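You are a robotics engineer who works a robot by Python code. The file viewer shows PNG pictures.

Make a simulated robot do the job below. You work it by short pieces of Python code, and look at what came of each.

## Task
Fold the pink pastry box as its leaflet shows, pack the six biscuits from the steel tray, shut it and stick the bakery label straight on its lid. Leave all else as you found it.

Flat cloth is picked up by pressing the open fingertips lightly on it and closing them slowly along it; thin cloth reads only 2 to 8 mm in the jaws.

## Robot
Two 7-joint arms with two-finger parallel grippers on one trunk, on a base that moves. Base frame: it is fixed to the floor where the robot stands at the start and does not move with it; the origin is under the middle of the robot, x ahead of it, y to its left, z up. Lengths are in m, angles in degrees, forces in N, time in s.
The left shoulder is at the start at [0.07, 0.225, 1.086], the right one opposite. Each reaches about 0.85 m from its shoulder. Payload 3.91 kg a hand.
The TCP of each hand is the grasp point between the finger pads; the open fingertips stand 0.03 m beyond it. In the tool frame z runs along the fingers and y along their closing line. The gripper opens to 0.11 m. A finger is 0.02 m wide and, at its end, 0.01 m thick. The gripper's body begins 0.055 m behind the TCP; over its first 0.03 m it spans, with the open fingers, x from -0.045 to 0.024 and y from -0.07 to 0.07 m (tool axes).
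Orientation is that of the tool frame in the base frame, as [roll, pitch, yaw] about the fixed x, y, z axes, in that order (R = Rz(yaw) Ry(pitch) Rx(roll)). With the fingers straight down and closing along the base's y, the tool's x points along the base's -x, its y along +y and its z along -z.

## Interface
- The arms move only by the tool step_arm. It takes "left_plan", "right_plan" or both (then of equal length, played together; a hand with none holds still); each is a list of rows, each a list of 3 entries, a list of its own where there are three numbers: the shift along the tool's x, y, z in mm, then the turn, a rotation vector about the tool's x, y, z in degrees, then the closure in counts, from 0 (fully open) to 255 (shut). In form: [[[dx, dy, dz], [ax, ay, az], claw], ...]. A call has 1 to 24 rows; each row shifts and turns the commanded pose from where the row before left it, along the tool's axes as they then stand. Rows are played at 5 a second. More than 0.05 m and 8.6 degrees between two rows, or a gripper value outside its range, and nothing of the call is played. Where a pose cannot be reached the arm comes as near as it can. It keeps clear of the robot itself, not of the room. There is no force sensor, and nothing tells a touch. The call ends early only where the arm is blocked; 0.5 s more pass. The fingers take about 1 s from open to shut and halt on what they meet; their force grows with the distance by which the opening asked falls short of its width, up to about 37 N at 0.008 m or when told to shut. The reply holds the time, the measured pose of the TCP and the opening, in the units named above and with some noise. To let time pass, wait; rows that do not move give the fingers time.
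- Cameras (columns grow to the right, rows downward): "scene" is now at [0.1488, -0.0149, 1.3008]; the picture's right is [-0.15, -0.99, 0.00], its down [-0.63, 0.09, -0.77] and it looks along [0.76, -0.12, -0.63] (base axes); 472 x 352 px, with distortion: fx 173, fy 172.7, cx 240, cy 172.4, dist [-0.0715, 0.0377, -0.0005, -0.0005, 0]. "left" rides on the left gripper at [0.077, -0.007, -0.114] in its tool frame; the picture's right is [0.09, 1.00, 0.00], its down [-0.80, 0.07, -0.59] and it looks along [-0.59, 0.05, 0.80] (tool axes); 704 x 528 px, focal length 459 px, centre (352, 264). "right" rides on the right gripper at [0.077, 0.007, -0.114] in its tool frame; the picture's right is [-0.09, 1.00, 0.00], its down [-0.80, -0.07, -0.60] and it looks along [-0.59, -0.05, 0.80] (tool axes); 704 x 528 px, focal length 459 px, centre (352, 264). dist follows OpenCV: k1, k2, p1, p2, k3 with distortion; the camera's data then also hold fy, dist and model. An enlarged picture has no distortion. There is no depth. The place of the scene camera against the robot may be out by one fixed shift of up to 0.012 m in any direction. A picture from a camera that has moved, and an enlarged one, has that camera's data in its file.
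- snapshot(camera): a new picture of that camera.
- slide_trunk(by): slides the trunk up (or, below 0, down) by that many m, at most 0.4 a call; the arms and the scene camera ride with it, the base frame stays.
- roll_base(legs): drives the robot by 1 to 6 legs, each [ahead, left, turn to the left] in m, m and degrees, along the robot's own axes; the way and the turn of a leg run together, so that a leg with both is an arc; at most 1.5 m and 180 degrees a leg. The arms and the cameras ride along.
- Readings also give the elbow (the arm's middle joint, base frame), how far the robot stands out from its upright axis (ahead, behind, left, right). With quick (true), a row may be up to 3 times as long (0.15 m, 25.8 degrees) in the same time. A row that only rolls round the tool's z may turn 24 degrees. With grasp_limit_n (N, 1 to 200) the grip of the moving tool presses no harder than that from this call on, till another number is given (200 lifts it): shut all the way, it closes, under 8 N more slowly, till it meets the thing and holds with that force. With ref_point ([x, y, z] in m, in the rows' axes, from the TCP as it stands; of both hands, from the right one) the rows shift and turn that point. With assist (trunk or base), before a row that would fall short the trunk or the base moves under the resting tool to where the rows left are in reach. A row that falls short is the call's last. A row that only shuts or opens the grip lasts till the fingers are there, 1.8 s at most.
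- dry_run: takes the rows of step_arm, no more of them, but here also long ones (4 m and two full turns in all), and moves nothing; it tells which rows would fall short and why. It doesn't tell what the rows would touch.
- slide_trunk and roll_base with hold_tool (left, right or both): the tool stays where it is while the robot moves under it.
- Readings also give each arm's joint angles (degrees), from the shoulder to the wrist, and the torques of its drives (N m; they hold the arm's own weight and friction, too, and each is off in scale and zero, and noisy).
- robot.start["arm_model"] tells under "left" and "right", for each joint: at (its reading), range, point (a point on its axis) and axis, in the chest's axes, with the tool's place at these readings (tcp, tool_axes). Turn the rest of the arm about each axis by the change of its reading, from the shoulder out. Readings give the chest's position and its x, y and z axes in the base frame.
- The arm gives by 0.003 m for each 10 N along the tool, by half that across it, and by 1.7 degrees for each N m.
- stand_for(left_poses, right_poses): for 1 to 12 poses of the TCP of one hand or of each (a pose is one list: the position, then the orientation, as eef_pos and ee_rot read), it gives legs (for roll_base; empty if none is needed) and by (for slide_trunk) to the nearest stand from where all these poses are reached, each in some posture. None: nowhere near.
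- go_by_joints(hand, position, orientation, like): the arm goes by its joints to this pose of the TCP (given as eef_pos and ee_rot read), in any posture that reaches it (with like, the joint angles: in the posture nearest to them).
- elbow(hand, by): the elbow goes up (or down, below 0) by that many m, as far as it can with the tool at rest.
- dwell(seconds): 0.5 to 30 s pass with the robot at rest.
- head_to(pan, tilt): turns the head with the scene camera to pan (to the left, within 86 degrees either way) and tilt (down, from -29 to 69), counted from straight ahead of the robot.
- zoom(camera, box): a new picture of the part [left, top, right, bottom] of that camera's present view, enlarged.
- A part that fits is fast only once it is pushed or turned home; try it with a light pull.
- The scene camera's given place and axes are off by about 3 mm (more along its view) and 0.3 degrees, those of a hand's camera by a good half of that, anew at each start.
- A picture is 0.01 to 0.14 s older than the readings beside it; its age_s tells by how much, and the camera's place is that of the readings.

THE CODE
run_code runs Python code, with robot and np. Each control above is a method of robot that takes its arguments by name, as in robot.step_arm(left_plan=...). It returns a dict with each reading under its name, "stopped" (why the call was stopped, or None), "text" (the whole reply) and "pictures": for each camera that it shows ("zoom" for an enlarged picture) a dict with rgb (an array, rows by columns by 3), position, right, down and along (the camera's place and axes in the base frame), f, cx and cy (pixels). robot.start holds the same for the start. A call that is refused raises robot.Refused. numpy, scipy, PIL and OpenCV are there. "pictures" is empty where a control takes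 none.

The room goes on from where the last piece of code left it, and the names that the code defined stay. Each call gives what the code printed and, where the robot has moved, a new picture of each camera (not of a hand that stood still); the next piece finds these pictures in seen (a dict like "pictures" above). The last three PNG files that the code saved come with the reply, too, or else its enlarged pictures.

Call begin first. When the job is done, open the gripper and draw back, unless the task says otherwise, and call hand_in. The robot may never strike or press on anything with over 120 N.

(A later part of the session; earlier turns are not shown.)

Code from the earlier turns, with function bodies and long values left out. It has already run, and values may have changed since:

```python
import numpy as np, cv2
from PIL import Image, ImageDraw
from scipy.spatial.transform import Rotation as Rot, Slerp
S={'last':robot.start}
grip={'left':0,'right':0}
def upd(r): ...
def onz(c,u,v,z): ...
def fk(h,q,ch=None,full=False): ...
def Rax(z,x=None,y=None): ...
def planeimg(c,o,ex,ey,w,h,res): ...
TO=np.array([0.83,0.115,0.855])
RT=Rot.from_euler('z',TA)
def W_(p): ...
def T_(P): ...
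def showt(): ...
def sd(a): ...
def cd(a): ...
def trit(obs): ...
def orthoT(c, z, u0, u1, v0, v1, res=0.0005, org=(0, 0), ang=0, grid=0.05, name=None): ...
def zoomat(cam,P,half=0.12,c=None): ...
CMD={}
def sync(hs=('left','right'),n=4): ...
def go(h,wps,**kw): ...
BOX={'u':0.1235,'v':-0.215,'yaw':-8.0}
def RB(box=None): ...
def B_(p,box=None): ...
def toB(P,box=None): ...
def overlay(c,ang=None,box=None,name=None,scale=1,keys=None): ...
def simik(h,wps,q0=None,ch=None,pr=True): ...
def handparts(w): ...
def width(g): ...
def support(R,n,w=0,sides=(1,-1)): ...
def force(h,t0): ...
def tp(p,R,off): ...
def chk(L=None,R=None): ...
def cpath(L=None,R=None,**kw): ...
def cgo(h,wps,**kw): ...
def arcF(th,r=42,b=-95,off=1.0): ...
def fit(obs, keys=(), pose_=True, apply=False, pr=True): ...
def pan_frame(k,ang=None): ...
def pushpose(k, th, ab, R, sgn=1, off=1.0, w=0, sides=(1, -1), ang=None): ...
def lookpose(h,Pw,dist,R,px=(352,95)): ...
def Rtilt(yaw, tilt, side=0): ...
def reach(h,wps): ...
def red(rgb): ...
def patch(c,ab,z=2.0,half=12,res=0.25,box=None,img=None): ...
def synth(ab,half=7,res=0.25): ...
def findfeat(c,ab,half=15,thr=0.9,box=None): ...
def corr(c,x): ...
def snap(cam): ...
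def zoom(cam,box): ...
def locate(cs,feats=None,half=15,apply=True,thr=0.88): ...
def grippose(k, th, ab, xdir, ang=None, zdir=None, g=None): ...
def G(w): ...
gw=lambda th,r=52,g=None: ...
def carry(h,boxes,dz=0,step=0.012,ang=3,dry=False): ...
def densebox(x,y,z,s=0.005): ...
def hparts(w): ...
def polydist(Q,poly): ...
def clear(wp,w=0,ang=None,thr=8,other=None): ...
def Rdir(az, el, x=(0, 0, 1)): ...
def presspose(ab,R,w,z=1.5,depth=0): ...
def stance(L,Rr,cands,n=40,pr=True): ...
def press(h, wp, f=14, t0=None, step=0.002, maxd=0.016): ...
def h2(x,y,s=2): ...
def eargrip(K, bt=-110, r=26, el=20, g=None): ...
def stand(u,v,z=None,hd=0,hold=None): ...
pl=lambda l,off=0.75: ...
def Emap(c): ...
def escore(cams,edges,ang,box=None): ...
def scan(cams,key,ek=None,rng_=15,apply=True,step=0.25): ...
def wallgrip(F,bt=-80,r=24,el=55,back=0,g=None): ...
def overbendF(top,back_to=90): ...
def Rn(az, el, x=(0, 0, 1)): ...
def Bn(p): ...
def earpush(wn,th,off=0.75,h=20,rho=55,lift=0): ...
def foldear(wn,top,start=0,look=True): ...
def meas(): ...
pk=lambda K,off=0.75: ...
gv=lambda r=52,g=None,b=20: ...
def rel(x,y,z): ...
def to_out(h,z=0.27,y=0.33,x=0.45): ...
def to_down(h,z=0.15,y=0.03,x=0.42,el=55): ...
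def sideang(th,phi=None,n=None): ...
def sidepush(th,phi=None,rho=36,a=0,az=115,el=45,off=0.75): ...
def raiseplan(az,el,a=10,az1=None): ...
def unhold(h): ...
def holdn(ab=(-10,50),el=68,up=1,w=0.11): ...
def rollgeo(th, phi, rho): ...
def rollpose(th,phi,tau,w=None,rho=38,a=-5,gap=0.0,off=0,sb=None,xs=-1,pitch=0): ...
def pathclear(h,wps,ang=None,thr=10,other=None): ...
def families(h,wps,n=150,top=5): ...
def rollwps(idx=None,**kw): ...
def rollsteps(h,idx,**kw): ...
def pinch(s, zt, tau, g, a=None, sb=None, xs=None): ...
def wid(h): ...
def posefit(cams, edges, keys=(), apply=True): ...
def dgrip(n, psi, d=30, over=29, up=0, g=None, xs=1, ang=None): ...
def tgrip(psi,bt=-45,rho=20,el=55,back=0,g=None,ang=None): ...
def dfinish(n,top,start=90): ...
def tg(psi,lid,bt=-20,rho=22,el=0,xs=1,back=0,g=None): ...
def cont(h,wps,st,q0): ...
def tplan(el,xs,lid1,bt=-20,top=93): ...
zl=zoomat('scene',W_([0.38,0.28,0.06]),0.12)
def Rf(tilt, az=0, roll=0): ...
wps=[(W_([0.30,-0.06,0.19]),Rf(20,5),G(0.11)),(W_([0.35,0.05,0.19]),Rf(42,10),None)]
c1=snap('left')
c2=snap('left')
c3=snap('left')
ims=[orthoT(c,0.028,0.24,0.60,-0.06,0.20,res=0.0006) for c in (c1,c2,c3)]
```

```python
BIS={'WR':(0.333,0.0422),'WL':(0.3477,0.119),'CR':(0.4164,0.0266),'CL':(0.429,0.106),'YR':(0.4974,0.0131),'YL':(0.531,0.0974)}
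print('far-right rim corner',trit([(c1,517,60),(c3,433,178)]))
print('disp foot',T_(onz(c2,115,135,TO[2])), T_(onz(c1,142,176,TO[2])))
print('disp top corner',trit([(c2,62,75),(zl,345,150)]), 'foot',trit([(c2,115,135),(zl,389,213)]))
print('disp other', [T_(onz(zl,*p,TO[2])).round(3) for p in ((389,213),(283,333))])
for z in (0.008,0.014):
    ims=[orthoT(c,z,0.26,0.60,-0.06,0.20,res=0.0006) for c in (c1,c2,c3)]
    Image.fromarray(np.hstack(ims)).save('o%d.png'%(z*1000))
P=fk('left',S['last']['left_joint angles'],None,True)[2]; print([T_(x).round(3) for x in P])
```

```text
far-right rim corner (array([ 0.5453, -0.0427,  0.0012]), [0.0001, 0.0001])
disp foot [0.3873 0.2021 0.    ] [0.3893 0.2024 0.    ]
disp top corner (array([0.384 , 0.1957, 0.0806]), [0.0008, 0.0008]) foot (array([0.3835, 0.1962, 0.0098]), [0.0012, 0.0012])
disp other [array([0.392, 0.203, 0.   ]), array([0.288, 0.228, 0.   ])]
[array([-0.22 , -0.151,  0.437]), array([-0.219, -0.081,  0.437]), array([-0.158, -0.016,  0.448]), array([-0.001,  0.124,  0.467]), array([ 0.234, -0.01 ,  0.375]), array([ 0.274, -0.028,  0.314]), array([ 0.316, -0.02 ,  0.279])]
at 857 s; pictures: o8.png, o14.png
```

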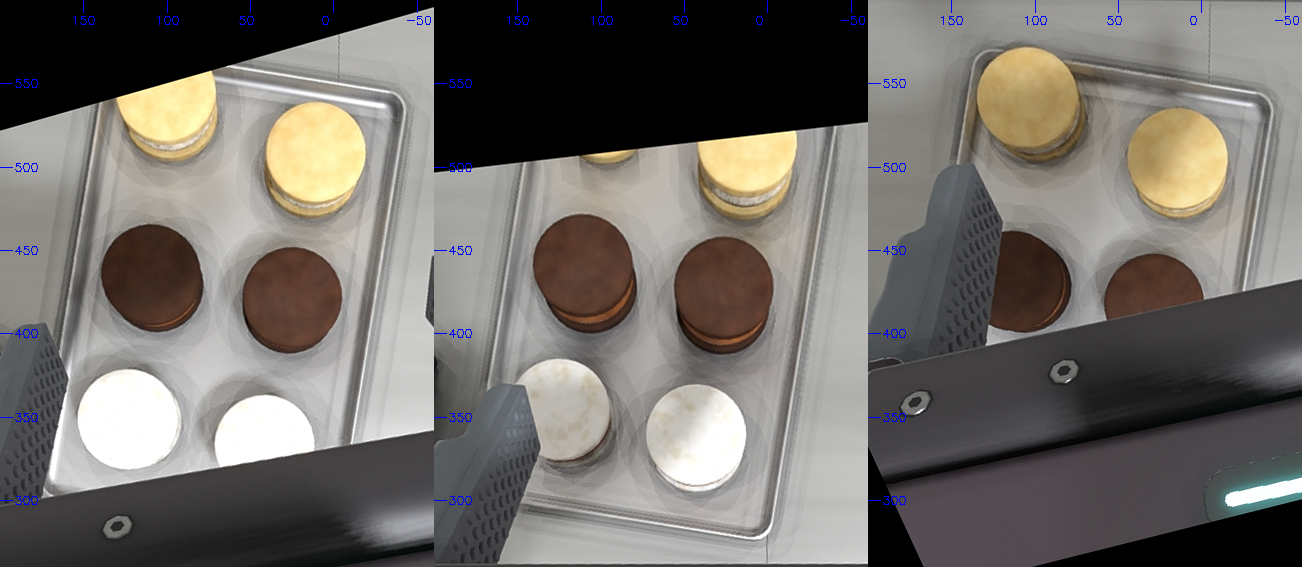

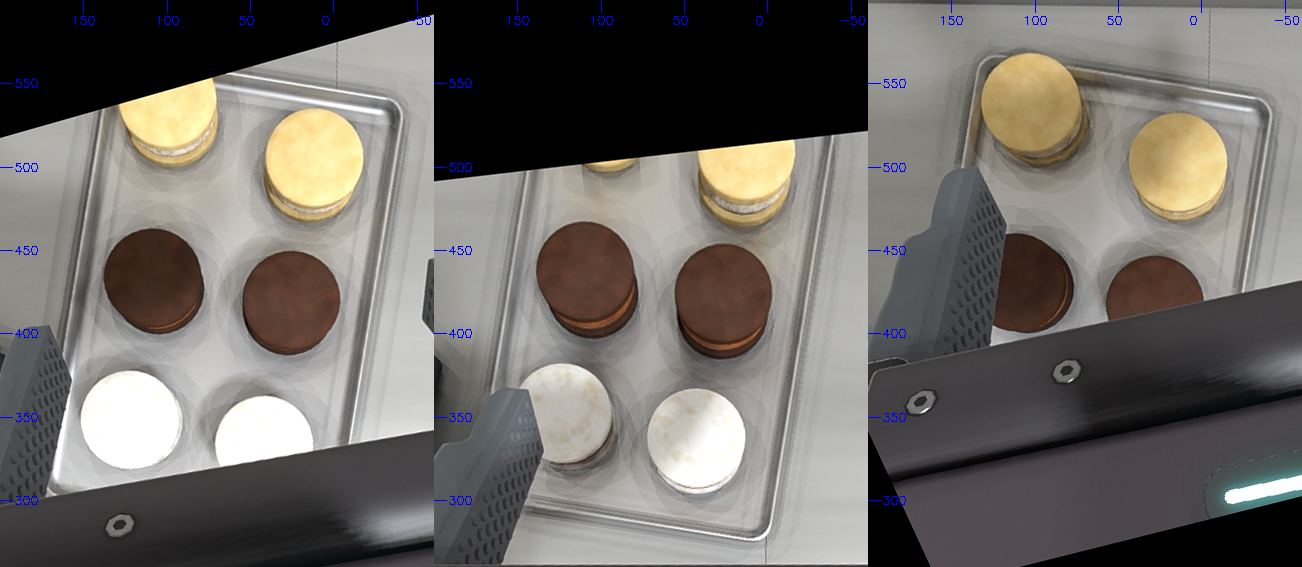

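```python
print('leaflet top right',T_(onz(zl,178,196,TO[2]+0.265)).round(3))
s=snap('scene'); print([T_(onz(s,*p,TO[2]+z)).round(3) for p,z in (((104,195),0.265),((119,279),0),((141,228),0),((0,200),0.265),((0,287),0))])
def bgrip(uv,tilt,az,zt=0.007,g=None,up=0,back=0):
    # pads cross the biscuit's vertical generator; lowest fingertip corner at zt
    R=Rf(tilt,az); zc=zt+0.010*sd(tilt)+0.007*cd(tilt)   # height of pad point 7 mm behind the tip
    P=W_([uv[0],uv[1],zc+up]); return (P-R.apply([0,0,0.0305-0.007+back]),R,g)
qL=S['last']['left_joint angles']
for k in ('WL','CR','CL','YR','YL'):
    out=[]
    for st in [(-0.288,-0.306,z,hd) for z in (0.44,0.36,0.30) for hd in (0,-25)]:
        best=None
        for tilt in range(0,61,5):
            for az in (0,15,30):
                m=cont('left',[bgrip(BIS[k],tilt,az,up=0.07),bgrip(BIS[k],tilt,az)],st,[qL,[100,30,-115,60,-60,10,-40]])
                if m[0]>=8: best=(tilt,az); break
            if best: break
        out.append((st[2:],best))
    print(k,out)
```

```text
leaflet top right [0.191 0.092 0.265]
[array([0.19 , 0.087, 0.265]), array([0.041, 0.097, 0.   ]), array([0.233, 0.099, 0.   ]), array([0.178, 0.358, 0.265]), array([0.043, 0.449, 0.   ])]
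WL [((0.44, 0), (5, 0)), ((0.44, -25), (0, 0)), ((0.36, 0), (5, 0)), ((0.36, -25), (15, 0)), ((0.3, 0), (10, 0)), ((0.3, -25), (10, 0))]
CR [((0.44, 0), (15, 0)), ((0.44, -25), (0, 0)), ((0.36, 0), (10, 0)), ((0.36, -25), (15, 0)), ((0.3, 0), (10, 0)), ((0.3, -25), (25, 0))]
CL [((0.44, 0), (25, 0)), ((0.44, -25), (5, 0)), ((0.36, 0), (20, 0)), ((0.36, -25), (15, 0)), ((0.3, 0), (20, 0)), ((0.3, -25), (25, 0))]
YR [((0.44, 0), (40, 0)), ((0.44, -25), (15, 0)), ((0.36, 0), (35, 0)), ((0.36, -25), (10, 0)), ((0.3, 0), (30, 0)), ((0.3, -25), (20, 0))]
YL [((0.44, 0), None), ((0.44, -25), (30, 0)), ((0.36, 0), (50, 0)), ((0.36, -25), (25, 0)), ((0.3, 0), (40, 30)), ((0.3, -25), (25, 0))]
at 857 s; pictures: none, as the robot has not moved
```

```python
TRAY=np.array([(0.276,-0.002),(0.543,-0.042),(0.571,0.134),(0.304,0.174)])
DISP=np.array([(0.390,0.200),(0.286,0.226),(0.31,0.34),(0.42,0.31)])
def segd(P,a,b):
    t=np.clip(((P-a)@(b-a))/((b-a)@(b-a)),0,1); return np.linalg.norm(P-a-t[:,None]*(b-a),axis=1)
def oclear(wp,w,bis):
    p,R=wp[:2]; P=T_(np.vstack([R.apply(Q)+p for Q in hparts(w).values()])); out={}
    for k,uv in bis.items():
        dr=np.hypot(*(P[:,:2]-uv).T)-0.028; out[k]=np.hypot(np.maximum(dr,0),np.maximum(P[:,2]-0.030,0)).min()
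    dr=np.min([segd(P[:,:2],TRAY[i],TRAY[(i+1)%4]) for i in range(4)],0)
    from matplotlib.path import Path as MP
    return out
def inpoly(P,V):
    s=[np.sign((V[(i+1)%len(V)][0]-V[i][0])*(P[:,1]-V[i][1])-(V[(i+1)%len(V)][1]-V[i][1])*(P[:,0]-V[i][0])) for i in range(len(V))]
    return np.abs(np.sum(s,0))==len(V)
def oclear(wp,w,bis):
    p,R=wp[:2]; P=T_(np.vstack([R.apply(Q)+p for Q in hparts(w).values()])); out={}
    for k,uv in bis.items():
        dr=np.hypot(*(P[:,:2]-uv).T)-0.028; out[k]=np.hypot(np.maximum(dr,0),np.maximum(P[:,2]-0.030,0)).min()
    dr=np.min([segd(P[:,:2],TRAY[i],TRAY[(i+1)%4]) for i in range(4)],0); ins=inpoly(P[:,:2],TRAY)
    out['rim']=np.hypot(np.maximum(dr-0.008*ins,0),np.maximum(P[:,2]-0.011,0)).min()
    dr=np.min([segd(P[:,:2],DISP[i],DISP[(i+1)%4]) for i in range(4)],0)*~inpoly(P[:,:2],DISP)
    out['disp']=np.hypot(dr,np.maximum(P[:,2]-0.085,0)).min()
    return {k:round(float(v*1000),1) for k,v in out.items()}
ST=(-0.288,-0.306,0.42,-30)
order=['WR','WL','CR','CL','YR','YL']
Q0s=[qL,[100,30,-115,60,-60,10,-40],[100,30,-115,80,-60,10,60],[100,30,-115,80,-60,10,-120]]
for i,k in enumerate(order):
    rest={j:BIS[j] for j in order[i+1:]}; res=[]
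    for tilt in (0,10,20,30):
        for az in range(-75,76,15):
            wp=bgrip(BIS[k],tilt,az,zt=0.007); o=oclear(wp,0.066,rest); kk=min(o,key=o.get)
            if o[kk]<0.5 and k!='YL': continue
            m=cont('left',[bgrip(BIS[k],tilt,az,up=0.07),wp],ST,Q0s)[0]
            if m>=5: res.append((tilt,az,kk,o[kk],m))
    print(k,sorted(res,key=lambda r:-r[3])[:9])
```

```text
WR [(20, -45, 'WL', 5.8, 32), (30, 30, 'rim', 5.5, 28), (20, 30, 'rim', 5.2, 20), (10, 30, 'rim', 5.0, 12), (10, -45, 'rim', 4.9, 17), (20, -30, 'WL', 3.8, 33), (20, -15, 'rim', 3.2, 33), (30, -60, 'rim', 3.1, 42), (10, -60, 'rim', 3.0, 14)]
WL [(30, 30, 'rim', 6.5, 35), (20, -60, 'rim', 5.0, 29), (10, -60, 'rim', 4.9, 10), (30, 45, 'rim', 4.4, 25), (20, 45, 'rim', 4.2, 19), (10, 45, 'rim', 4.1, 11), (20, 30, 'rim', 4.0, 25), (30, 15, 'rim', 2.6, 36), (10, 60, 'rim', 2.3, 7)]
CR [(30, -75, 'YR', 12.5, 14), (20, -75, 'YR', 12.1, 14), (10, -75, 'YR', 11.8, 12), (30, 60, 'YR', 11.3, 7), (20, 60, 'YR', 11.0, 8), (10, 60, 'YR', 10.8, 7), (10, 75, 'YR', 10.7, 6), (20, 75, 'YR', 10.7, 5), (0, -75, 'YR', 10.3, 9)]
CL [(0, 75, 'rim', 26.1, 9), (10, 75, 'rim', 25.4, 7), (30, 75, 'rim', 25.1, 7), (20, 75, 'rim', 24.9, 8), (30, 60, 'rim', 16.6, 13), (0, 60, 'rim', 15.9, 9), (20, 60, 'rim', 15.8, 11), (10, 60, 'rim', 15.7, 9), (0, -75, 'rim', 14.6, 6)]
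YR [(30, -60, 'rim', 8.9, 16), (30, 45, 'rim', 7.5, 18), (20, 45, 'rim', 7.1, 14), (20, -60, 'rim', 6.9, 11), (30, 60, 'rim', 6.8, 12), (10, 45, 'rim', 6.2, 8), (30, -45, 'rim', 5.6, 32), (20, 60, 'rim', 5.4, 9), (30, 75, 'rim', 4.1, 9)]
YL [(30, 30, 'rim', 1.0, 29), (20, 0, 'rim', 0.0, 5), (20, 15, 'rim', 0.0, 6), (30, -15, 'rim', 0.0, 17), (30, 0, 'rim', 0.0, 29), (30, 15, 'rim', 0.0, 33), (30, 45, 'rim', 0.0, 12), (30, 60, 'rim', 0.0, 5)]
at 857 s; pictures: none, as the robot has not moved
```

```python
def slotT(ab): return T_(B_([ab[0],ab[1],0]))[:2]
def pclear(ab,tilt,az,placed,w=0.063,zt=0.008):
    out={}
    for up in (0,0.03,0.06):
        wp=bgrip(slotT(ab),tilt,az,zt=zt,up=up)
        o={k:v for k,v in clear(wp,w,thr=15).items() if 'table' not in k and 'floor' not in k}
        if up==0: o.update({k:v for k,v in oclear(wp,w,{j:slotT(x) for j,x in placed.items()}).items() if k in placed})
        for k,v in o.items(): out[k]=min(v,out.get(k,99))
    if not out: return ('none',15.)
    k=min(out,key=out.get); return (k,out[k])
SLOT={'WR':(28,-68),'WL':(-35,-68),'CR':(28,0),'CL':(-35,0),'YR':(28,68),'YL':(-35,68)}
for i,k in enumerate(order):
    placed={j:SLOT[j] for j in order[:i]}; res=[]
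    for tilt in (0,10,20,30):
        for az in range(-90,91,15):
            m=cont('left',[bgrip(slotT(SLOT[k]),tilt,az,up=0.1),bgrip(slotT(SLOT[k]),tilt,az)],ST,Q0s)[0]
            if m<4: continue
            kk,c_=pclear(SLOT[k],tilt,az,placed)
            if c_>1.5: res.append((tilt,az,kk,c_,m))
    print(k,sorted(res,key=lambda r:-r[3])[:10])
```

```text
WR [(0, 30, 'f+:K', 5.9, 10), (0, 45, 'f-:iR', 5.2, 10), (0, 0, 'f+:K', 4.8, 10), (0, 15, 'f+:K', 3.8, 10)]
WL [(0, -45, 'f-:F', 3.0, 5), (0, 45, 'f-:F', 3.0, 5)]
CR [(0, 45, 'WR', 10.6, 10), (0, -45, 'cam:lid', 10.0, 10), (30, -30, 'f+:K', 8.8, 12), (20, -30, 'f+:K', 8.2, 13), (10, -45, 'WR', 8.1, 12), (10, -30, 'f+:K', 7.8, 11), (30, -15, 'f+:K', 6.8, 10), (20, -15, 'f+:K', 6.3, 10), (0, -30, 'f+:K', 5.9, 10), (0, 30, 'f+:K', 5.9, 10)]
CL [(10, 45, 'CR', 4.1, 5), (0, -45, 'f-:F', 3.0, 6), (0, 45, 'f-:F', 3.0, 6), (20, 45, 'CR', 1.8, 4), (0, -60, 'WL', 1.6, 6), (0, 60, 'WL', 1.6, 6)]
YR [(30, -30, 'f+:K', 8.8, 23), (20, -30, 'f+:K', 8.2, 16), (30, -15, 'f+:K', 6.8, 15), (20, -15, 'f+:K', 6.3, 13), (20, -45, 'CR', 5.4, 18), (10, -15, 'f+:K', 5.1, 11), (0, 0, 'f+:K', 4.8, 10), (10, 0, 'f+:K', 4.8, 10), (20, 0, 'f+:K', 4.7, 10), (0, -15, 'f+:K', 3.8, 10)]
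YL [(10, 45, 'YR', 4.1, 6), (0, -45, 'f-:F', 3.0, 7), (0, 45, 'f-:F', 3.0, 7), (20, 45, 'YR', 1.8, 5)]
at 857 s; pictures: none, as the robot has not moved
```

```python
cgo('left',[(W_([0.33,-0.06,0.21]),Rf(30,0),None)])
stand(-0.292,-0.31,z=0.48,hd=-28,hold='left'); showt(); r=S['last']; print(T_(r['left_elbow']),T_(r['right_elbow']))
cs=[]
for pt,tl,az in (([0.25,-0.20,0.20],30,-20),([0.31,-0.25,0.19],32,-15)):
    wp=(W_(pt),Rf(tl,az),G(0.11)); print(pathclear('left',[wp],thr=30)); cgo('left',[wp]); upd(robot.dwell(seconds=0.6)); cs.append(snap('left'))
for i,c in enumerate(cs): overlay(c,name='ov%d.png'%(i+1),scale=1.5)
showt()
```

```text
left T [ 0.3286 -0.0537  0.2091] x [0.87 0.   0.5 ] y [ 0.01 -1.   -0.  ] z [ 0.5   0.01 -0.87] w 0.1102 q [109.9, 101.2, -113.1, 113.1, -63.7, -23.7, -55.6]
right T [ 0.013  -0.9088  0.3007] x [-0.19 -0.98  0.03] y [-0.87  0.16 -0.46] z [ 0.45 -0.12 -0.89] w 0.0303 q [93.5, 76.0, -82.6, 98.1, -73.2, -2.0, 5.2]
t 865.7 chestT [-0.2887 -0.3071  0.4742] hdg -63.7
[-0.0211  0.1392  0.4543] [-0.3866 -0.8347  0.4849]
{}
{}
left T [ 0.309  -0.2507  0.1914] x [ 0.82 -0.22  0.53] y [-0.26 -0.97  0.  ] z [ 0.51 -0.14 -0.85] w 0.1102 q [107.7, 72.0, -120.0, 117.7, -56.4, -27.5, -38.3]
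right T [ 0.0126 -0.9093  0.3004] x [-0.2  -0.98  0.03] y [-0.87  0.16 -0.46] z [ 0.45 -0.12 -0.89] w 0.0303 q [95.3, 76.0, -83.6, 98.1, -73.8, -1.6, 5.5]
t 870.3 chestT [-0.2886 -0.3079  0.4689] hdg -63.7
at 870 s; pictures: scene, right, left, ov1.png, ov2.png
```

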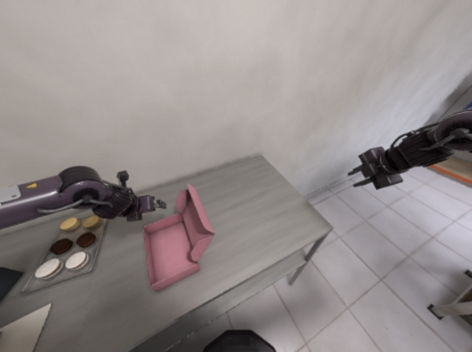

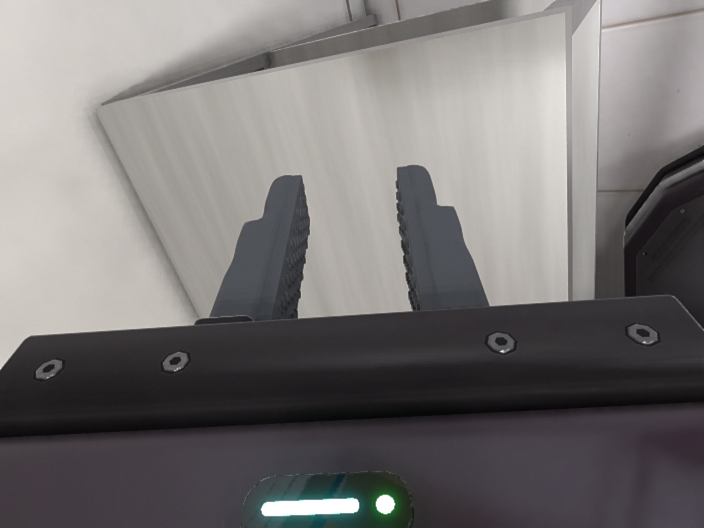

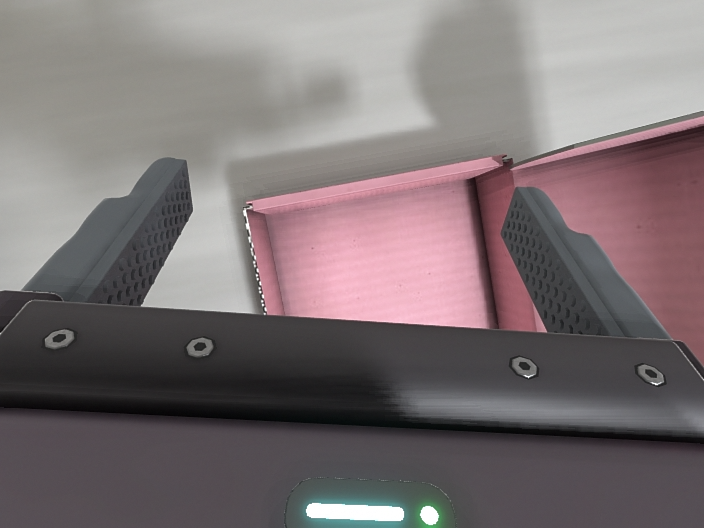

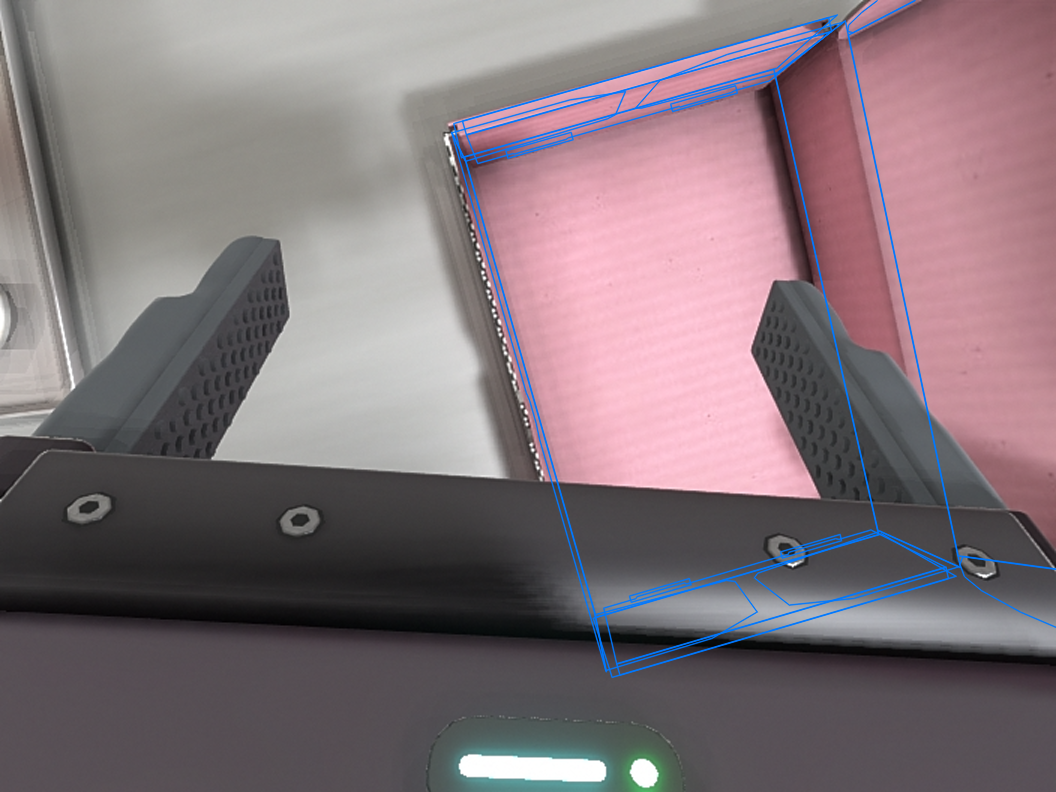

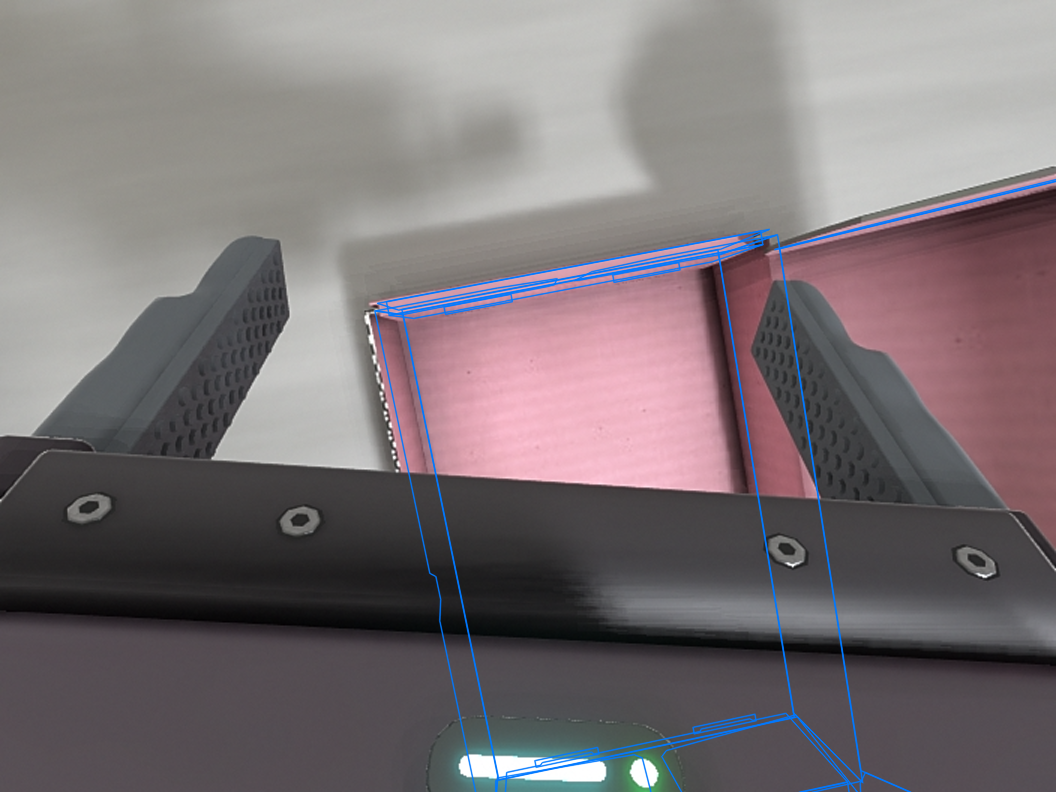

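```python
def orthoB(c,z,a0=-100,a1=110,b0=-135,b1=135,res=0.35,marks=True):
    im=planeimg(c,B_([a0,b1,z]),RB().apply([1,0,0]),RB().apply([0,-1,0]),(a1-a0)/1000,(b1-b0)/1000,res/1000).copy()
    if marks:
        for a in (-76,76):
            for b in np.arange(b0,b1,20): cv2.line(im,(int(round((a-a0)/res)),int((b1-b)/res)),(int(round((a-a0)/res)),int((b1-b-5)/res)),(0,0,255),1)
        for b in (-118.5,118.5):
            for a in np.arange(a0,a1,20): cv2.line(im,(int((a-a0)/res),int(round((b1-b)/res))),(int((a+5-a0)/res),int(round((b1-b)/res))),(0,0,255),1)
    return im
BOX.update(u=0.2185,v=-0.277)
Image.fromarray(np.hstack([orthoB(cs[0],2,b0=-40),orthoB(cs[1],2,b0=-40)])).save('o1.png')
Image.fromarray(np.hstack([orthoB(cs[0],58,b0=-40),orthoB(cs[1],58,b0=-40)])).save('o2.png')
```

```text
at 870 s; pictures: o1.png, o2.png
```

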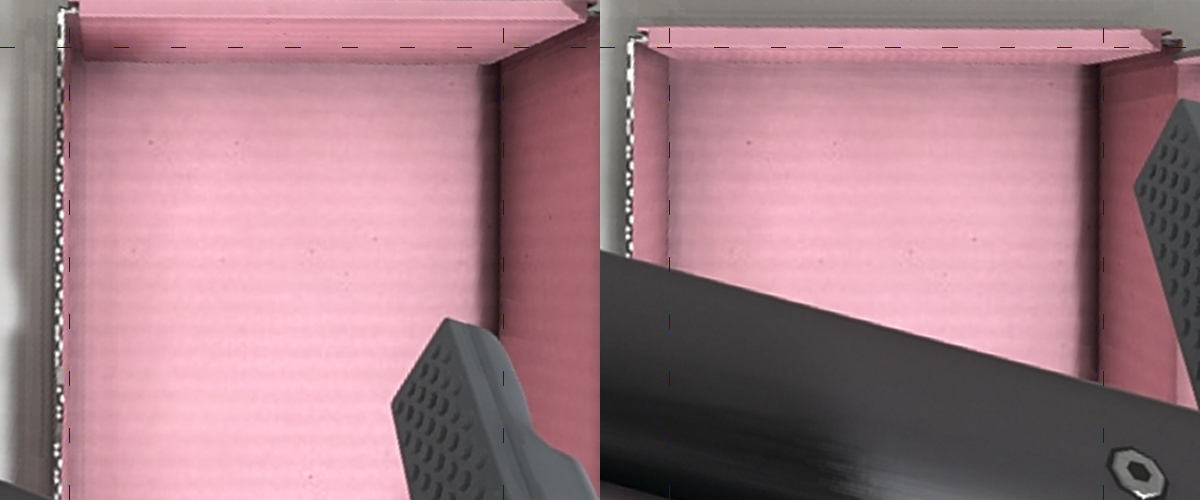

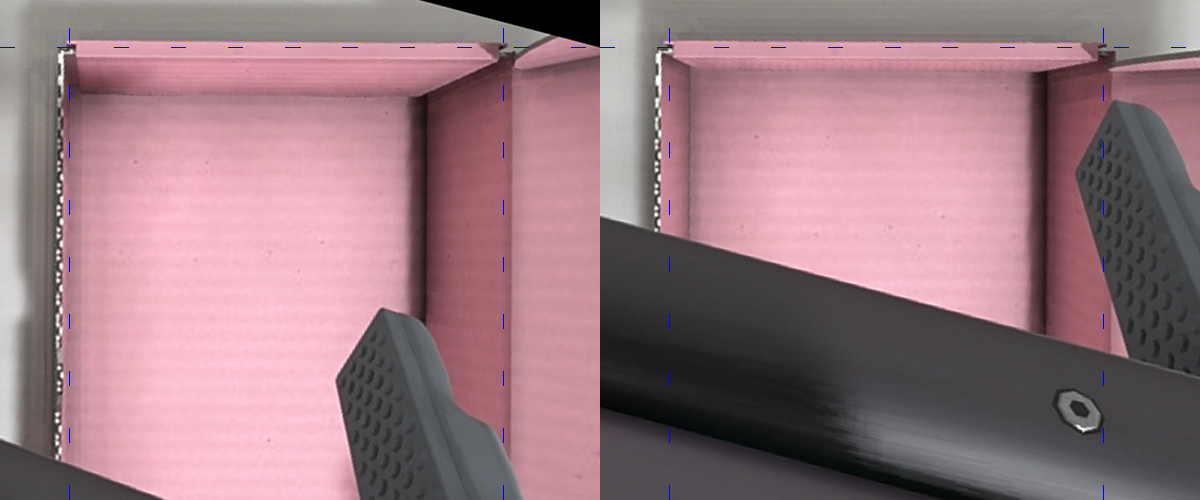

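```python
BOX.update(v=-0.2765,yaw=-90.3)
def fitbis(c,uv,z=0.028,r=0.028,srch=0.008,name=None):
    res=0.00025; H=0.05; im=orthoT(c,z,uv[0]-H,uv[0]+H,uv[1]-H,uv[1]+H,res=res,grid=0)
    f=cv2.GaussianBlur(im.astype(np.float32),(0,0),1.5); gx=cv2.Sobel(f,cv2.CV_32F,1,0); gy=cv2.Sobel(f,cv2.CV_32F,0,1)
    th=np.radians(np.arange(0,360,4)); n=int(srch/res); best=(-1,)
    for rr in (r/res-2,r/res,r/res+2):
        dx,dy=np.meshgrid(np.arange(-n,n+1),np.arange(-n,n+1))
        X=np.round(H/res+dx[...,None]+rr*np.cos(th)).astype(int); Y=np.round(H/res+dy[...,None]+rr*np.sin(th)).astype(int)
        g=np.linalg.norm(gx[Y,X]*np.cos(th)[:,None]+gy[Y,X]*np.sin(th)[:,None],axis=-1); sc=np.sqrt(np.minimum(g,150)).mean(-1)
        j=np.unravel_index(np.argmax(sc),sc.shape)
        if sc[j]>best[0]: best=(sc[j],dx[j],dy[j],rr)
    _,dx,dy,rr=best; new=(uv[0]-dy*res,uv[1]-dx*res)
    for t in th[::3]: cv2.circle(im,(int(H/res+dx+rr*np.cos(t)),int(H/res+dy+rr*np.sin(t))),1,(0,0,255),-1)
    if name: Image.fromarray(im).save(name)
    print('fit',np.round(new,4),'shift mm',np.round((np.array(new)-uv)*1000,1),'r',rr*res*1000,'score %.1f'%best[0]); return new
SLOT={'WR':(30,-69),'WL':(-33,-69),'CR':(30,0),'CL':(-33,0),'YR':(-33,69),'YL':(30,69)}
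def hover(k,tilt,az,via=()):
    wps=list(via)+[bgrip(BIS[k],tilt,az,up=0.13,g=G(0.085)),bgrip(BIS[k],tilt,az,up=0.075)]
    print('box clear',pathclear('left',wps,thr=15)); cgo('left',wps); upd(robot.dwell(seconds=0.5))
    c=snap('left'); return fitbis(c,BIS[k],name='fit.png')
k='WR'; seq=[bgrip(BIS[k],0,30,up=0.13),bgrip(BIS[k],0,30),bgrip(BIS[k],0,30,up=0.12),bgrip(slotT(SLOT[k]),0,35,up=0.11),bgrip(slotT(SLOT[k]),0,35)]
print(go('left',seq,dry=True)['text']); print(pclear(SLOT[k],0,35,{},w=0.061),pclear(SLOT[k],0,40,{},w=0.061))
new=hover('WR',0,30); showt()
```

```text
every row is in reach
('f+:K', 6.2) ('f-:iR', 7.0)
box clear {}
fit [0.3328 0.0417] shift mm [-0.2 -0.5] r 28.0 score 9.6
left T [0.3332 0.0424 0.1125] x [0.87 0.5  0.  ] y [ 0.5  -0.87 -0.  ] z [ 0.  0. -1.] w 0.0845 q [96.3, 82.0, -118.1, 73.1, -69.0, 6.9, -40.4]
right T [ 0.0134 -0.9086  0.2992] x [-0.2  -0.98  0.03] y [-0.87  0.16 -0.46] z [ 0.45 -0.12 -0.89] w 0.0303 q [95.3, 76.2, -85.5, 98.4, -71.9, -1.8, 5.4]
t 874.8 chestT [-0.2889 -0.3069  0.4792] hdg -63.7
at 875 s; pictures: scene, left, fit.png
```

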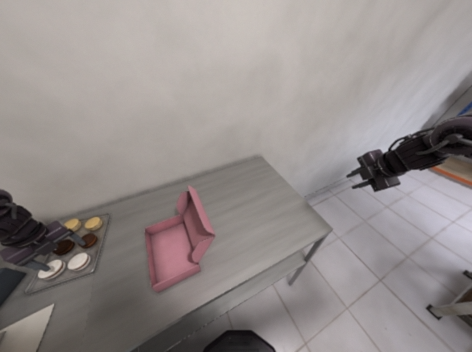

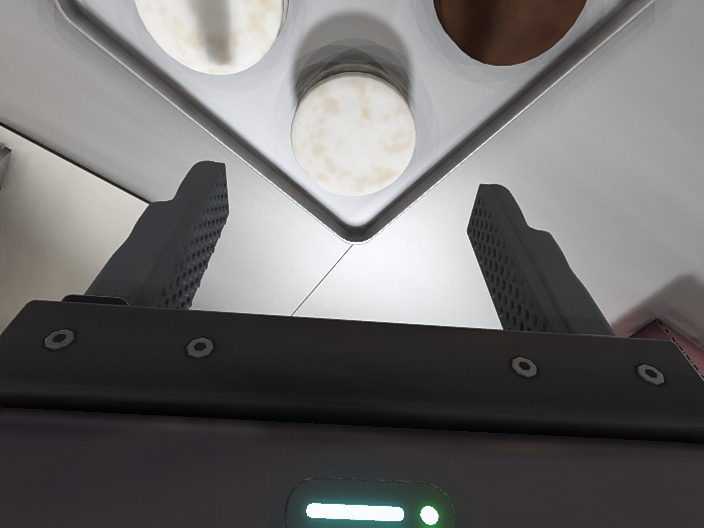

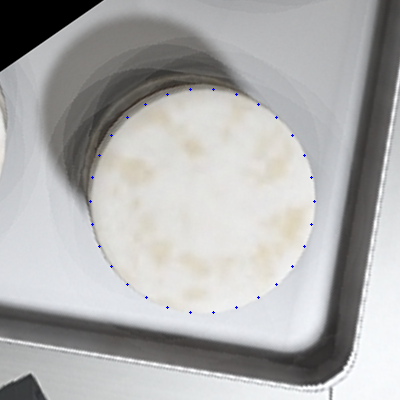

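```python
def pick(k,tilt,az,zt=0.007,w=0.066,f=6):
    go('left',[bgrip(BIS[k],tilt,az,zt=zt,up=0.045,g=G(w))],step=0.02); upd(robot.dwell(seconds=0.5))
    cgo('left',[bgrip(BIS[k],tilt,az,zt=zt)],step=0.008)
    go('left',[(None,None,255)],grasp_limit_n=f); upd(robot.dwell(seconds=0.5)); w0=wid('left')
    cgo('left',[bgrip(BIS[k],tilt,az,zt=zt,up=0.02)],step=0.007); cgo('left',[bgrip(BIS[k],tilt,az,zt=zt,up=0.10)],step=0.02); print('width',w0,wid('left'))
BIS['WR']=new; pick('WR',0,30)
```

```text
width 54.7 54.7
at 883 s; pictures: scene, left
```

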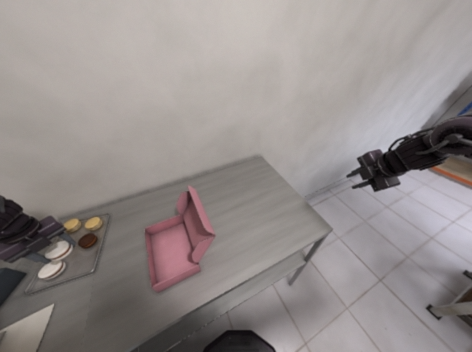

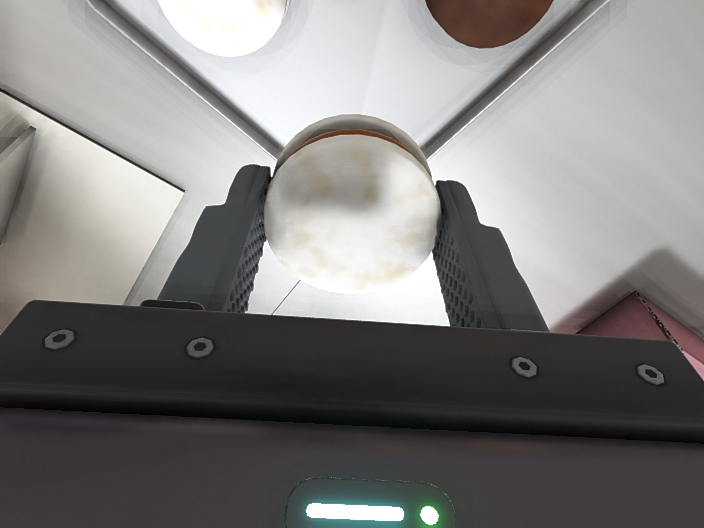

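```python
def place(k,tilt,az,zt=0.007,w=0.061,via=(),dz=0.0008):
    uv=slotT(SLOT[k]); z=zt+dz
    wps=list(via)+[bgrip(uv,tilt,az,zt=z,up=0.09)]
    g0=grip['left']; grip['left']=G(w); pc=pathclear('left',wps+[bgrip(uv,tilt,az,zt=z)],thr=6); grip['left']=g0
    pc={a:b for a,b in pc.items() if 'floor' not in a and 'table' not in a}; print('clear',pc)
    assert min(list(pc.values())+[9])>1.5
    chk(L=wps+[bgrip(uv,tilt,az,zt=z)])
    go('left',wps,step=0.022,ang=5); go('left',[bgrip(uv,tilt,az,zt=z,up=0.012)],step=0.014); go('left',[bgrip(uv,tilt,az,zt=z)],step=0.004); upd(robot.dwell(seconds=0.5)); print('held',wid('left'))
    go('left',[(None,None,G(w))]); upd(robot.dwell(seconds=0.6)); print('open',wid('left'))
    go('left',[bgrip(uv,tilt,az,zt=z,up=0.03)],step=0.008); cgo('left',[bgrip(uv,tilt,az,zt=z,up=0.085)],step=0.02); upd(robot.dwell(seconds=0.5))
    c=snap('left'); new=fitbis(c,uv,name='fit.png'); print('in box at',toB(W_([*new,0]))[:2].round(1)); PL[k]=toB(W_([*new,0]))[:2]
PL={}
place('WR',0,38)
```

```text
clear {}
held 54.7
open 60.6
fit [ 0.1478 -0.3046] shift mm [-1.5  1.5] r 27.5 score 12.2
in box at [ 28.5 -70.5]
at 895 s; pictures: scene, left, fit.png
```

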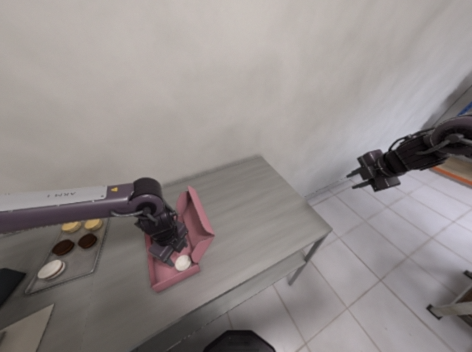

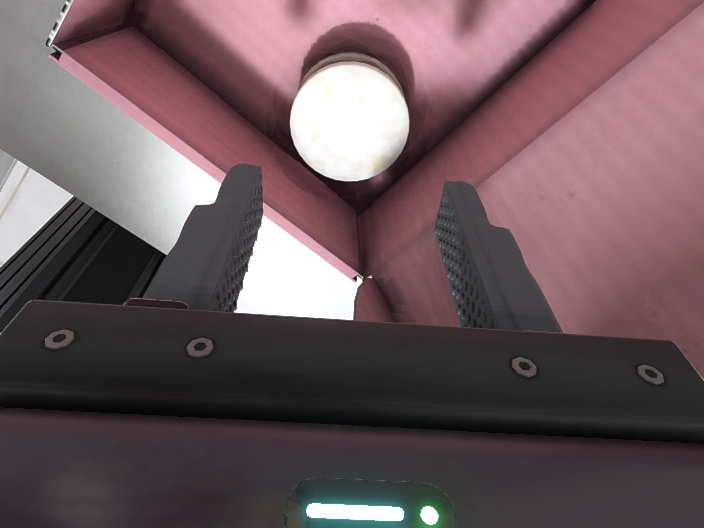

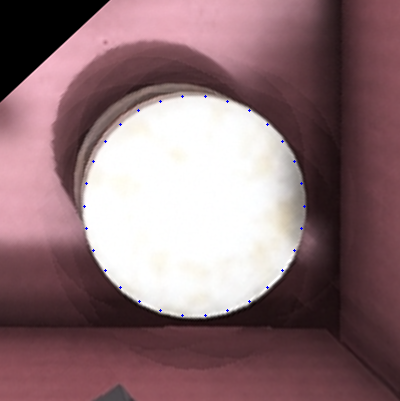

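```python
def options(k,tilts,azs,paz,zt=0.007):
    i=order.index(k); rest={j:BIS[j] for j in order[i+1:]}
    for t in tilts:
        print(t,'pick',[(az,)+min(oclear(bgrip(BIS[k],t,az,zt=zt),0.066,rest).items(),key=lambda x:x[1]) for az in azs])
        print(t,'place',[(az,)+pclear(SLOT[k],t,az,PL,w=0.061,zt=zt+0.0008) for az in paz])
def dryseq(k,t,az,paz,zt=0.007):
    uv=slotT(SLOT[k]); p,R=CMD['left']
    seq=[(p+[0,0,0.03],None,None),bgrip(BIS[k],t,az,up=0.13),bgrip(BIS[k],t,az,zt=zt),bgrip(BIS[k],t,az,up=0.10),bgrip(uv,t,paz,up=0.09),bgrip(uv,t,paz,zt=zt),bgrip(uv,t,paz,up=0.09)]
    print(go('left',seq,dry=True)['text'][:300])
options('WL',(0,),(-60,-50,30,40,50),(-50,-45,-40,40,45,50)); dryseq('WL',0,40,45)
lift=lambda d=0.03:[(CMD['left'][0]+[0,0,d],None,None)]
new=hover('WL',0,40,via=lift())
```

```text
0 pick [(-60, 'rim', 4.8), (-50, 'rim', 2.6), (30, 'rim', 1.6), (40, 'rim', 4.7), (50, 'rim', 3.1)]
0 place [(-50, 'f+:iR', 3.0), (-45, 'WR', 4.5), (-40, 'WR', 1.2), (40, 'WR', 3.4), (45, 'f-:iR', 4.8), (50, 'f-:iR', 2.8)]
every row is in reach
box clear {}
fit [0.3482 0.1182] shift mm [ 0.5 -0.8] r 27.5 score 9.6
at 900 s; pictures: scene, left, fit.png
```

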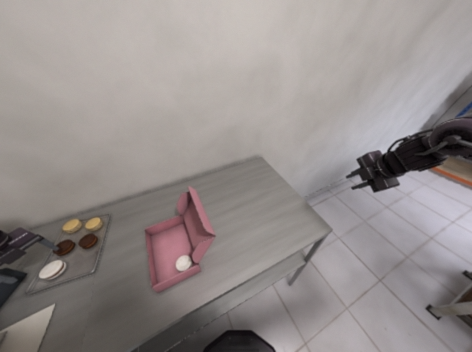

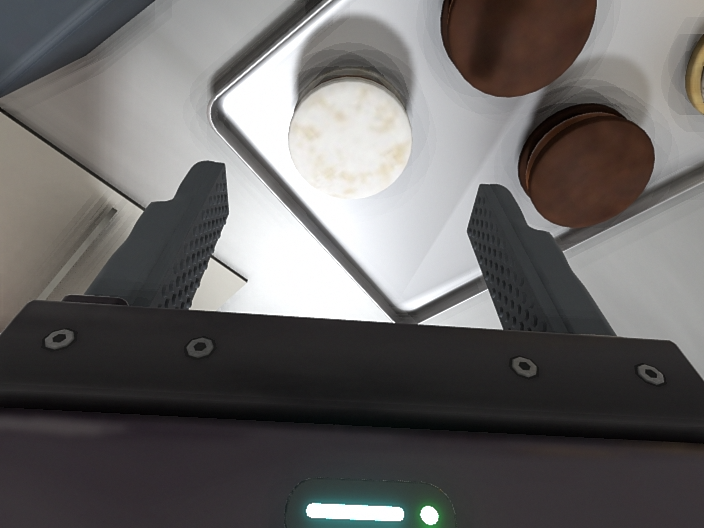

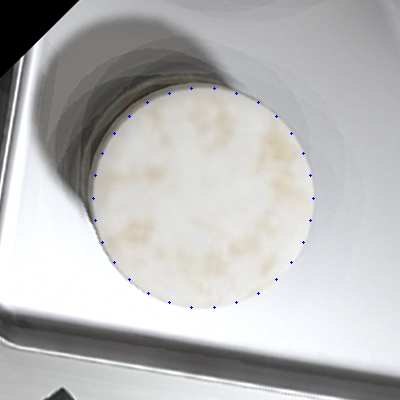

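```python
def leafpts():
    v=np.linspace(0.088,0.51,43); s=np.linspace(0,1,14); out=[]
    for a,b in (((0.041,0),(0.19,0.267)),((0.19,0.267),(0.24,0))):
        for t in s: out.append(np.c_[np.full(len(v),a[0]+(b[0]-a[0])*t),v,np.full(len(v),a[1]+(b[1]-a[1])*t)])
    return np.vstack(out)
LEAF=leafpts()
def armleaf(h,q,ch=None):
    r=fk(h,q,ch,True); P=[T_(x) for x in r[2]]+[T_(r[0])]; out=[]
    for a,b in zip(P[2:-1],P[3:]): out.append(round(float(segd(LEAF,a,b).min()*1000)))
    return out
BIS['WL']=new
q=simik('left',[bgrip(BIS['WL'],0,40)])[0][0]; print('axis to leaflet mm',armleaf('left',q))
assert min(armleaf('left',q))>75
pick('WL',0,40); place('WL',0,45,via=[bgrip((0.30,-0.08),0,40,up=0.11)])
```

```text
left [0.348 0.118 0.037] [ 61.  72. -92.  44. -62.  14. -46.] err 0.0000 mg 22 elb [0.09 0.06 0.43]
axis to leaflet mm [187, 99, 148, 138, 113]
width 54.7 55.0
clear {'f-:rR': 5.0, 'f-:iR': 4.8, 'f-:F': 5.9}
held 55.0
open 61.0
fit [ 0.1504 -0.2419] shift mm [0.8 1.3] r 27.5 score 12.2
in box at [-34.3 -68.3]
at 921 s; pictures: scene, left, fit.png
```

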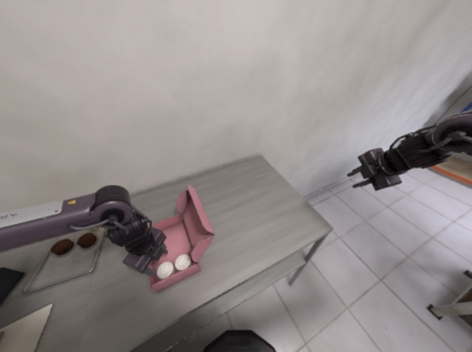

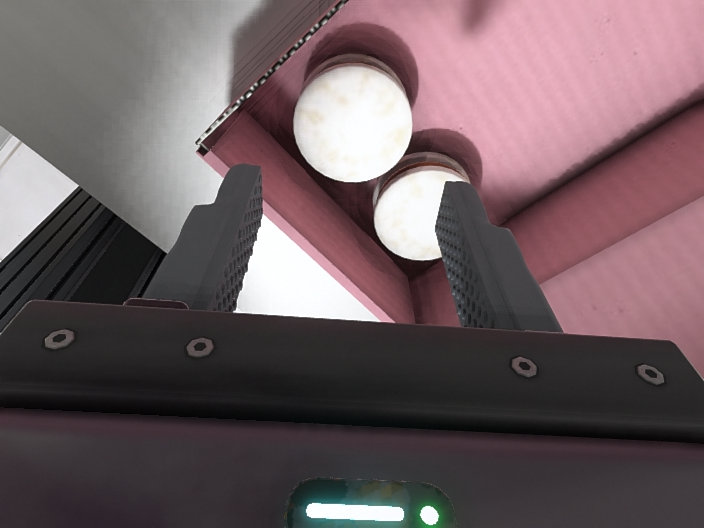

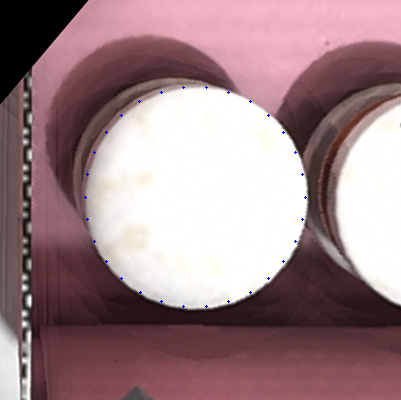

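```python
options('CR',(0,),(30,45,60,70),(30,40,45,50)); dryseq('CR',0,60,45)
new=hover('CR',0,60,via=lift())
```

```text
0 pick [(30, 'rim', 2.8), (45, 'rim', 7.9), (60, 'YR', 9.2), (70, 'YR', 8.2)]
0 place [(30, 'f+:K', 4.9), (40, 'f+:K', 7.9), (45, 'f+:K', 9.9), (50, 'WR', 8.9)]
every row is in reach
box clear {}
fit [0.4159 0.0268] shift mm [-0.5  0.3] r 28.5 score 10.2
at 926 s; pictures: scene, left, fit.png
```

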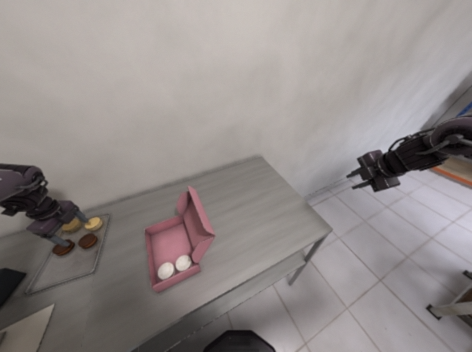

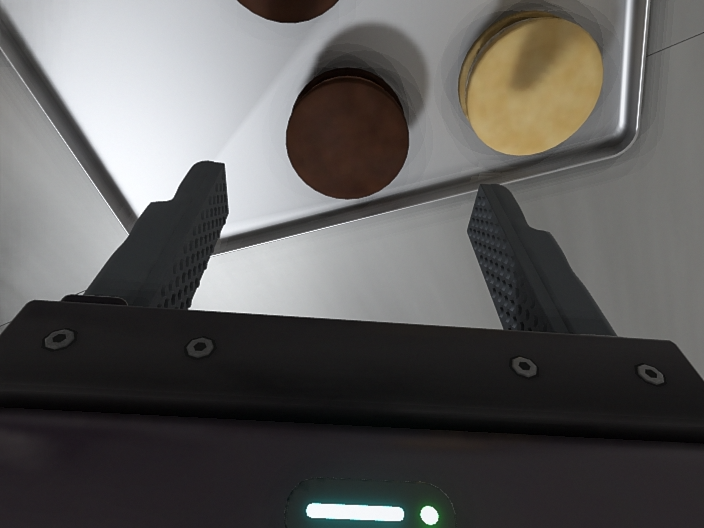

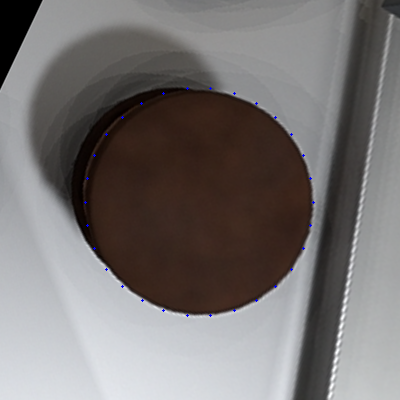

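```python
BIS['CR']=(0.4157,0.0262)
pick('CR',0,60); place('CR',0,45)
options('CL',(0,5),(45,60),(40,45,50))
for t in (0,5): dryseq('CL',t,50,45)
```

```text
width 55.1 55.1
clear {}
held 55.1
open 61.5
fit [ 0.2186 -0.3052] shift mm [0.3 1.2] r 27.5 score 9.4
in box at [28.7  0.2]
0 pick [(45, 'rim', 7.5), (60, 'rim', 15.9)]
0 place [(40, 'CR', 2.5), (45, 'f-:F', 5.8), (50, 'WL', 7.1)]
5 pick [(45, 'rim', 8.0), (60, 'rim', 16.0)]
5 place [(40, 'CR', 1.4), (45, 'CR', 4.6), (50, 'WL', 5.8)]
left hand would fall short: row 5 (row 5: joint 4, 5 at its end (1 is at the shoulder); short by 0.382 m and 4.0 degrees; another posture of the arm reaches the last pose; with assist the robot looks for a place from which the rows are in reach)
every row is in reach
at 947 s; pictures: scene, left, fit.png
```

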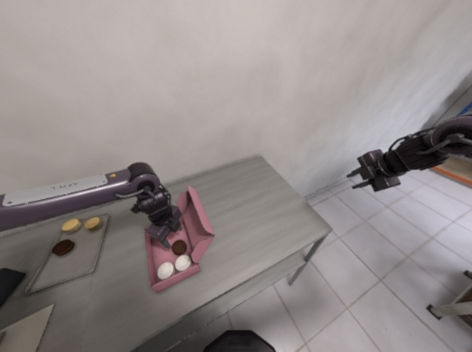

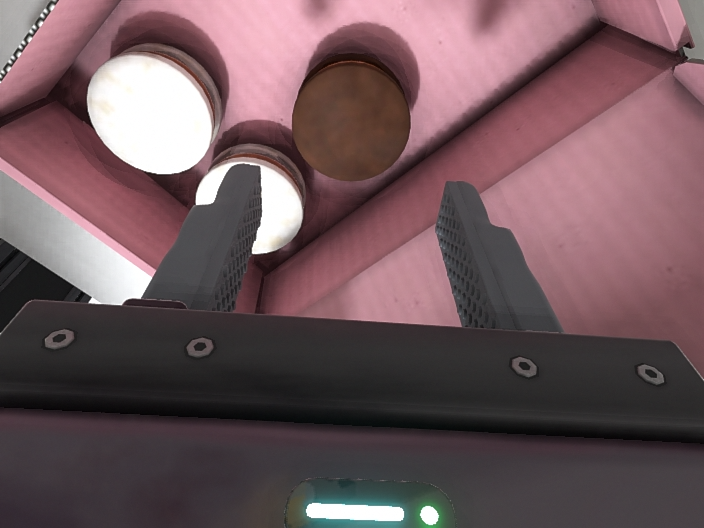

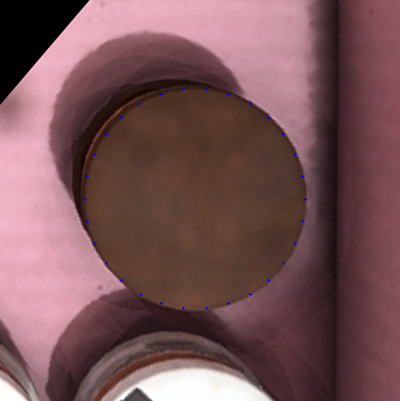

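```python
cgo('left',lift(0.03)); upd(robot.slide_trunk(by=-0.05,hold_tool='left')); sync(n=3)
options('CL',(7,),(40,45,50),(48,50,52)); dryseq('CL',7,45,50)
new=hover('CL',7,45); showt()
q=simik('left',[bgrip(BIS['CL'],7,45)])[0][0]; print('axis to leaflet mm',armleaf('left',q))
```

```text
7 pick [(40, 'rim', 5.6), (45, 'rim', 7.8), (50, 'rim', 10.3)]
7 place [(48, 'CR', 6.1), (50, 'WL', 5.4), (52, 'WL', 4.3)]
every row is in reach
box clear {}
fit [0.4292 0.1058] shift mm [ 0.2 -0.3] r 28.5 score 10.9
left T [0.4273 0.1051 0.1129] x [0.7  0.7  0.12] y [ 0.71 -0.71  0.  ] z [ 0.09  0.08 -0.99] w 0.0852 q [99.8, 65.3, -128.2, 40.6, -68.1, 19.4, -37.9]
right T [ 0.0134 -0.9092  0.2504] x [-0.2  -0.98  0.03] y [-0.87  0.16 -0.46] z [ 0.45 -0.12 -0.89] w 0.0303 q [92.1, 76.1, -81.2, 98.2, -73.1, -2.3, 5.0]
t 955.5 chestT [-0.287  -0.307   0.4273] hdg -63.7
left [0.427 0.104 0.038] [  75.   59. -102.   25.  -66.   14.  -46.] err 0.0001 mg 18 elb [0.14 0.   0.38]
axis to leaflet mm [149, 112, 209, 204, 191]
at 955 s; pictures: scene, right, left, fit.png
```

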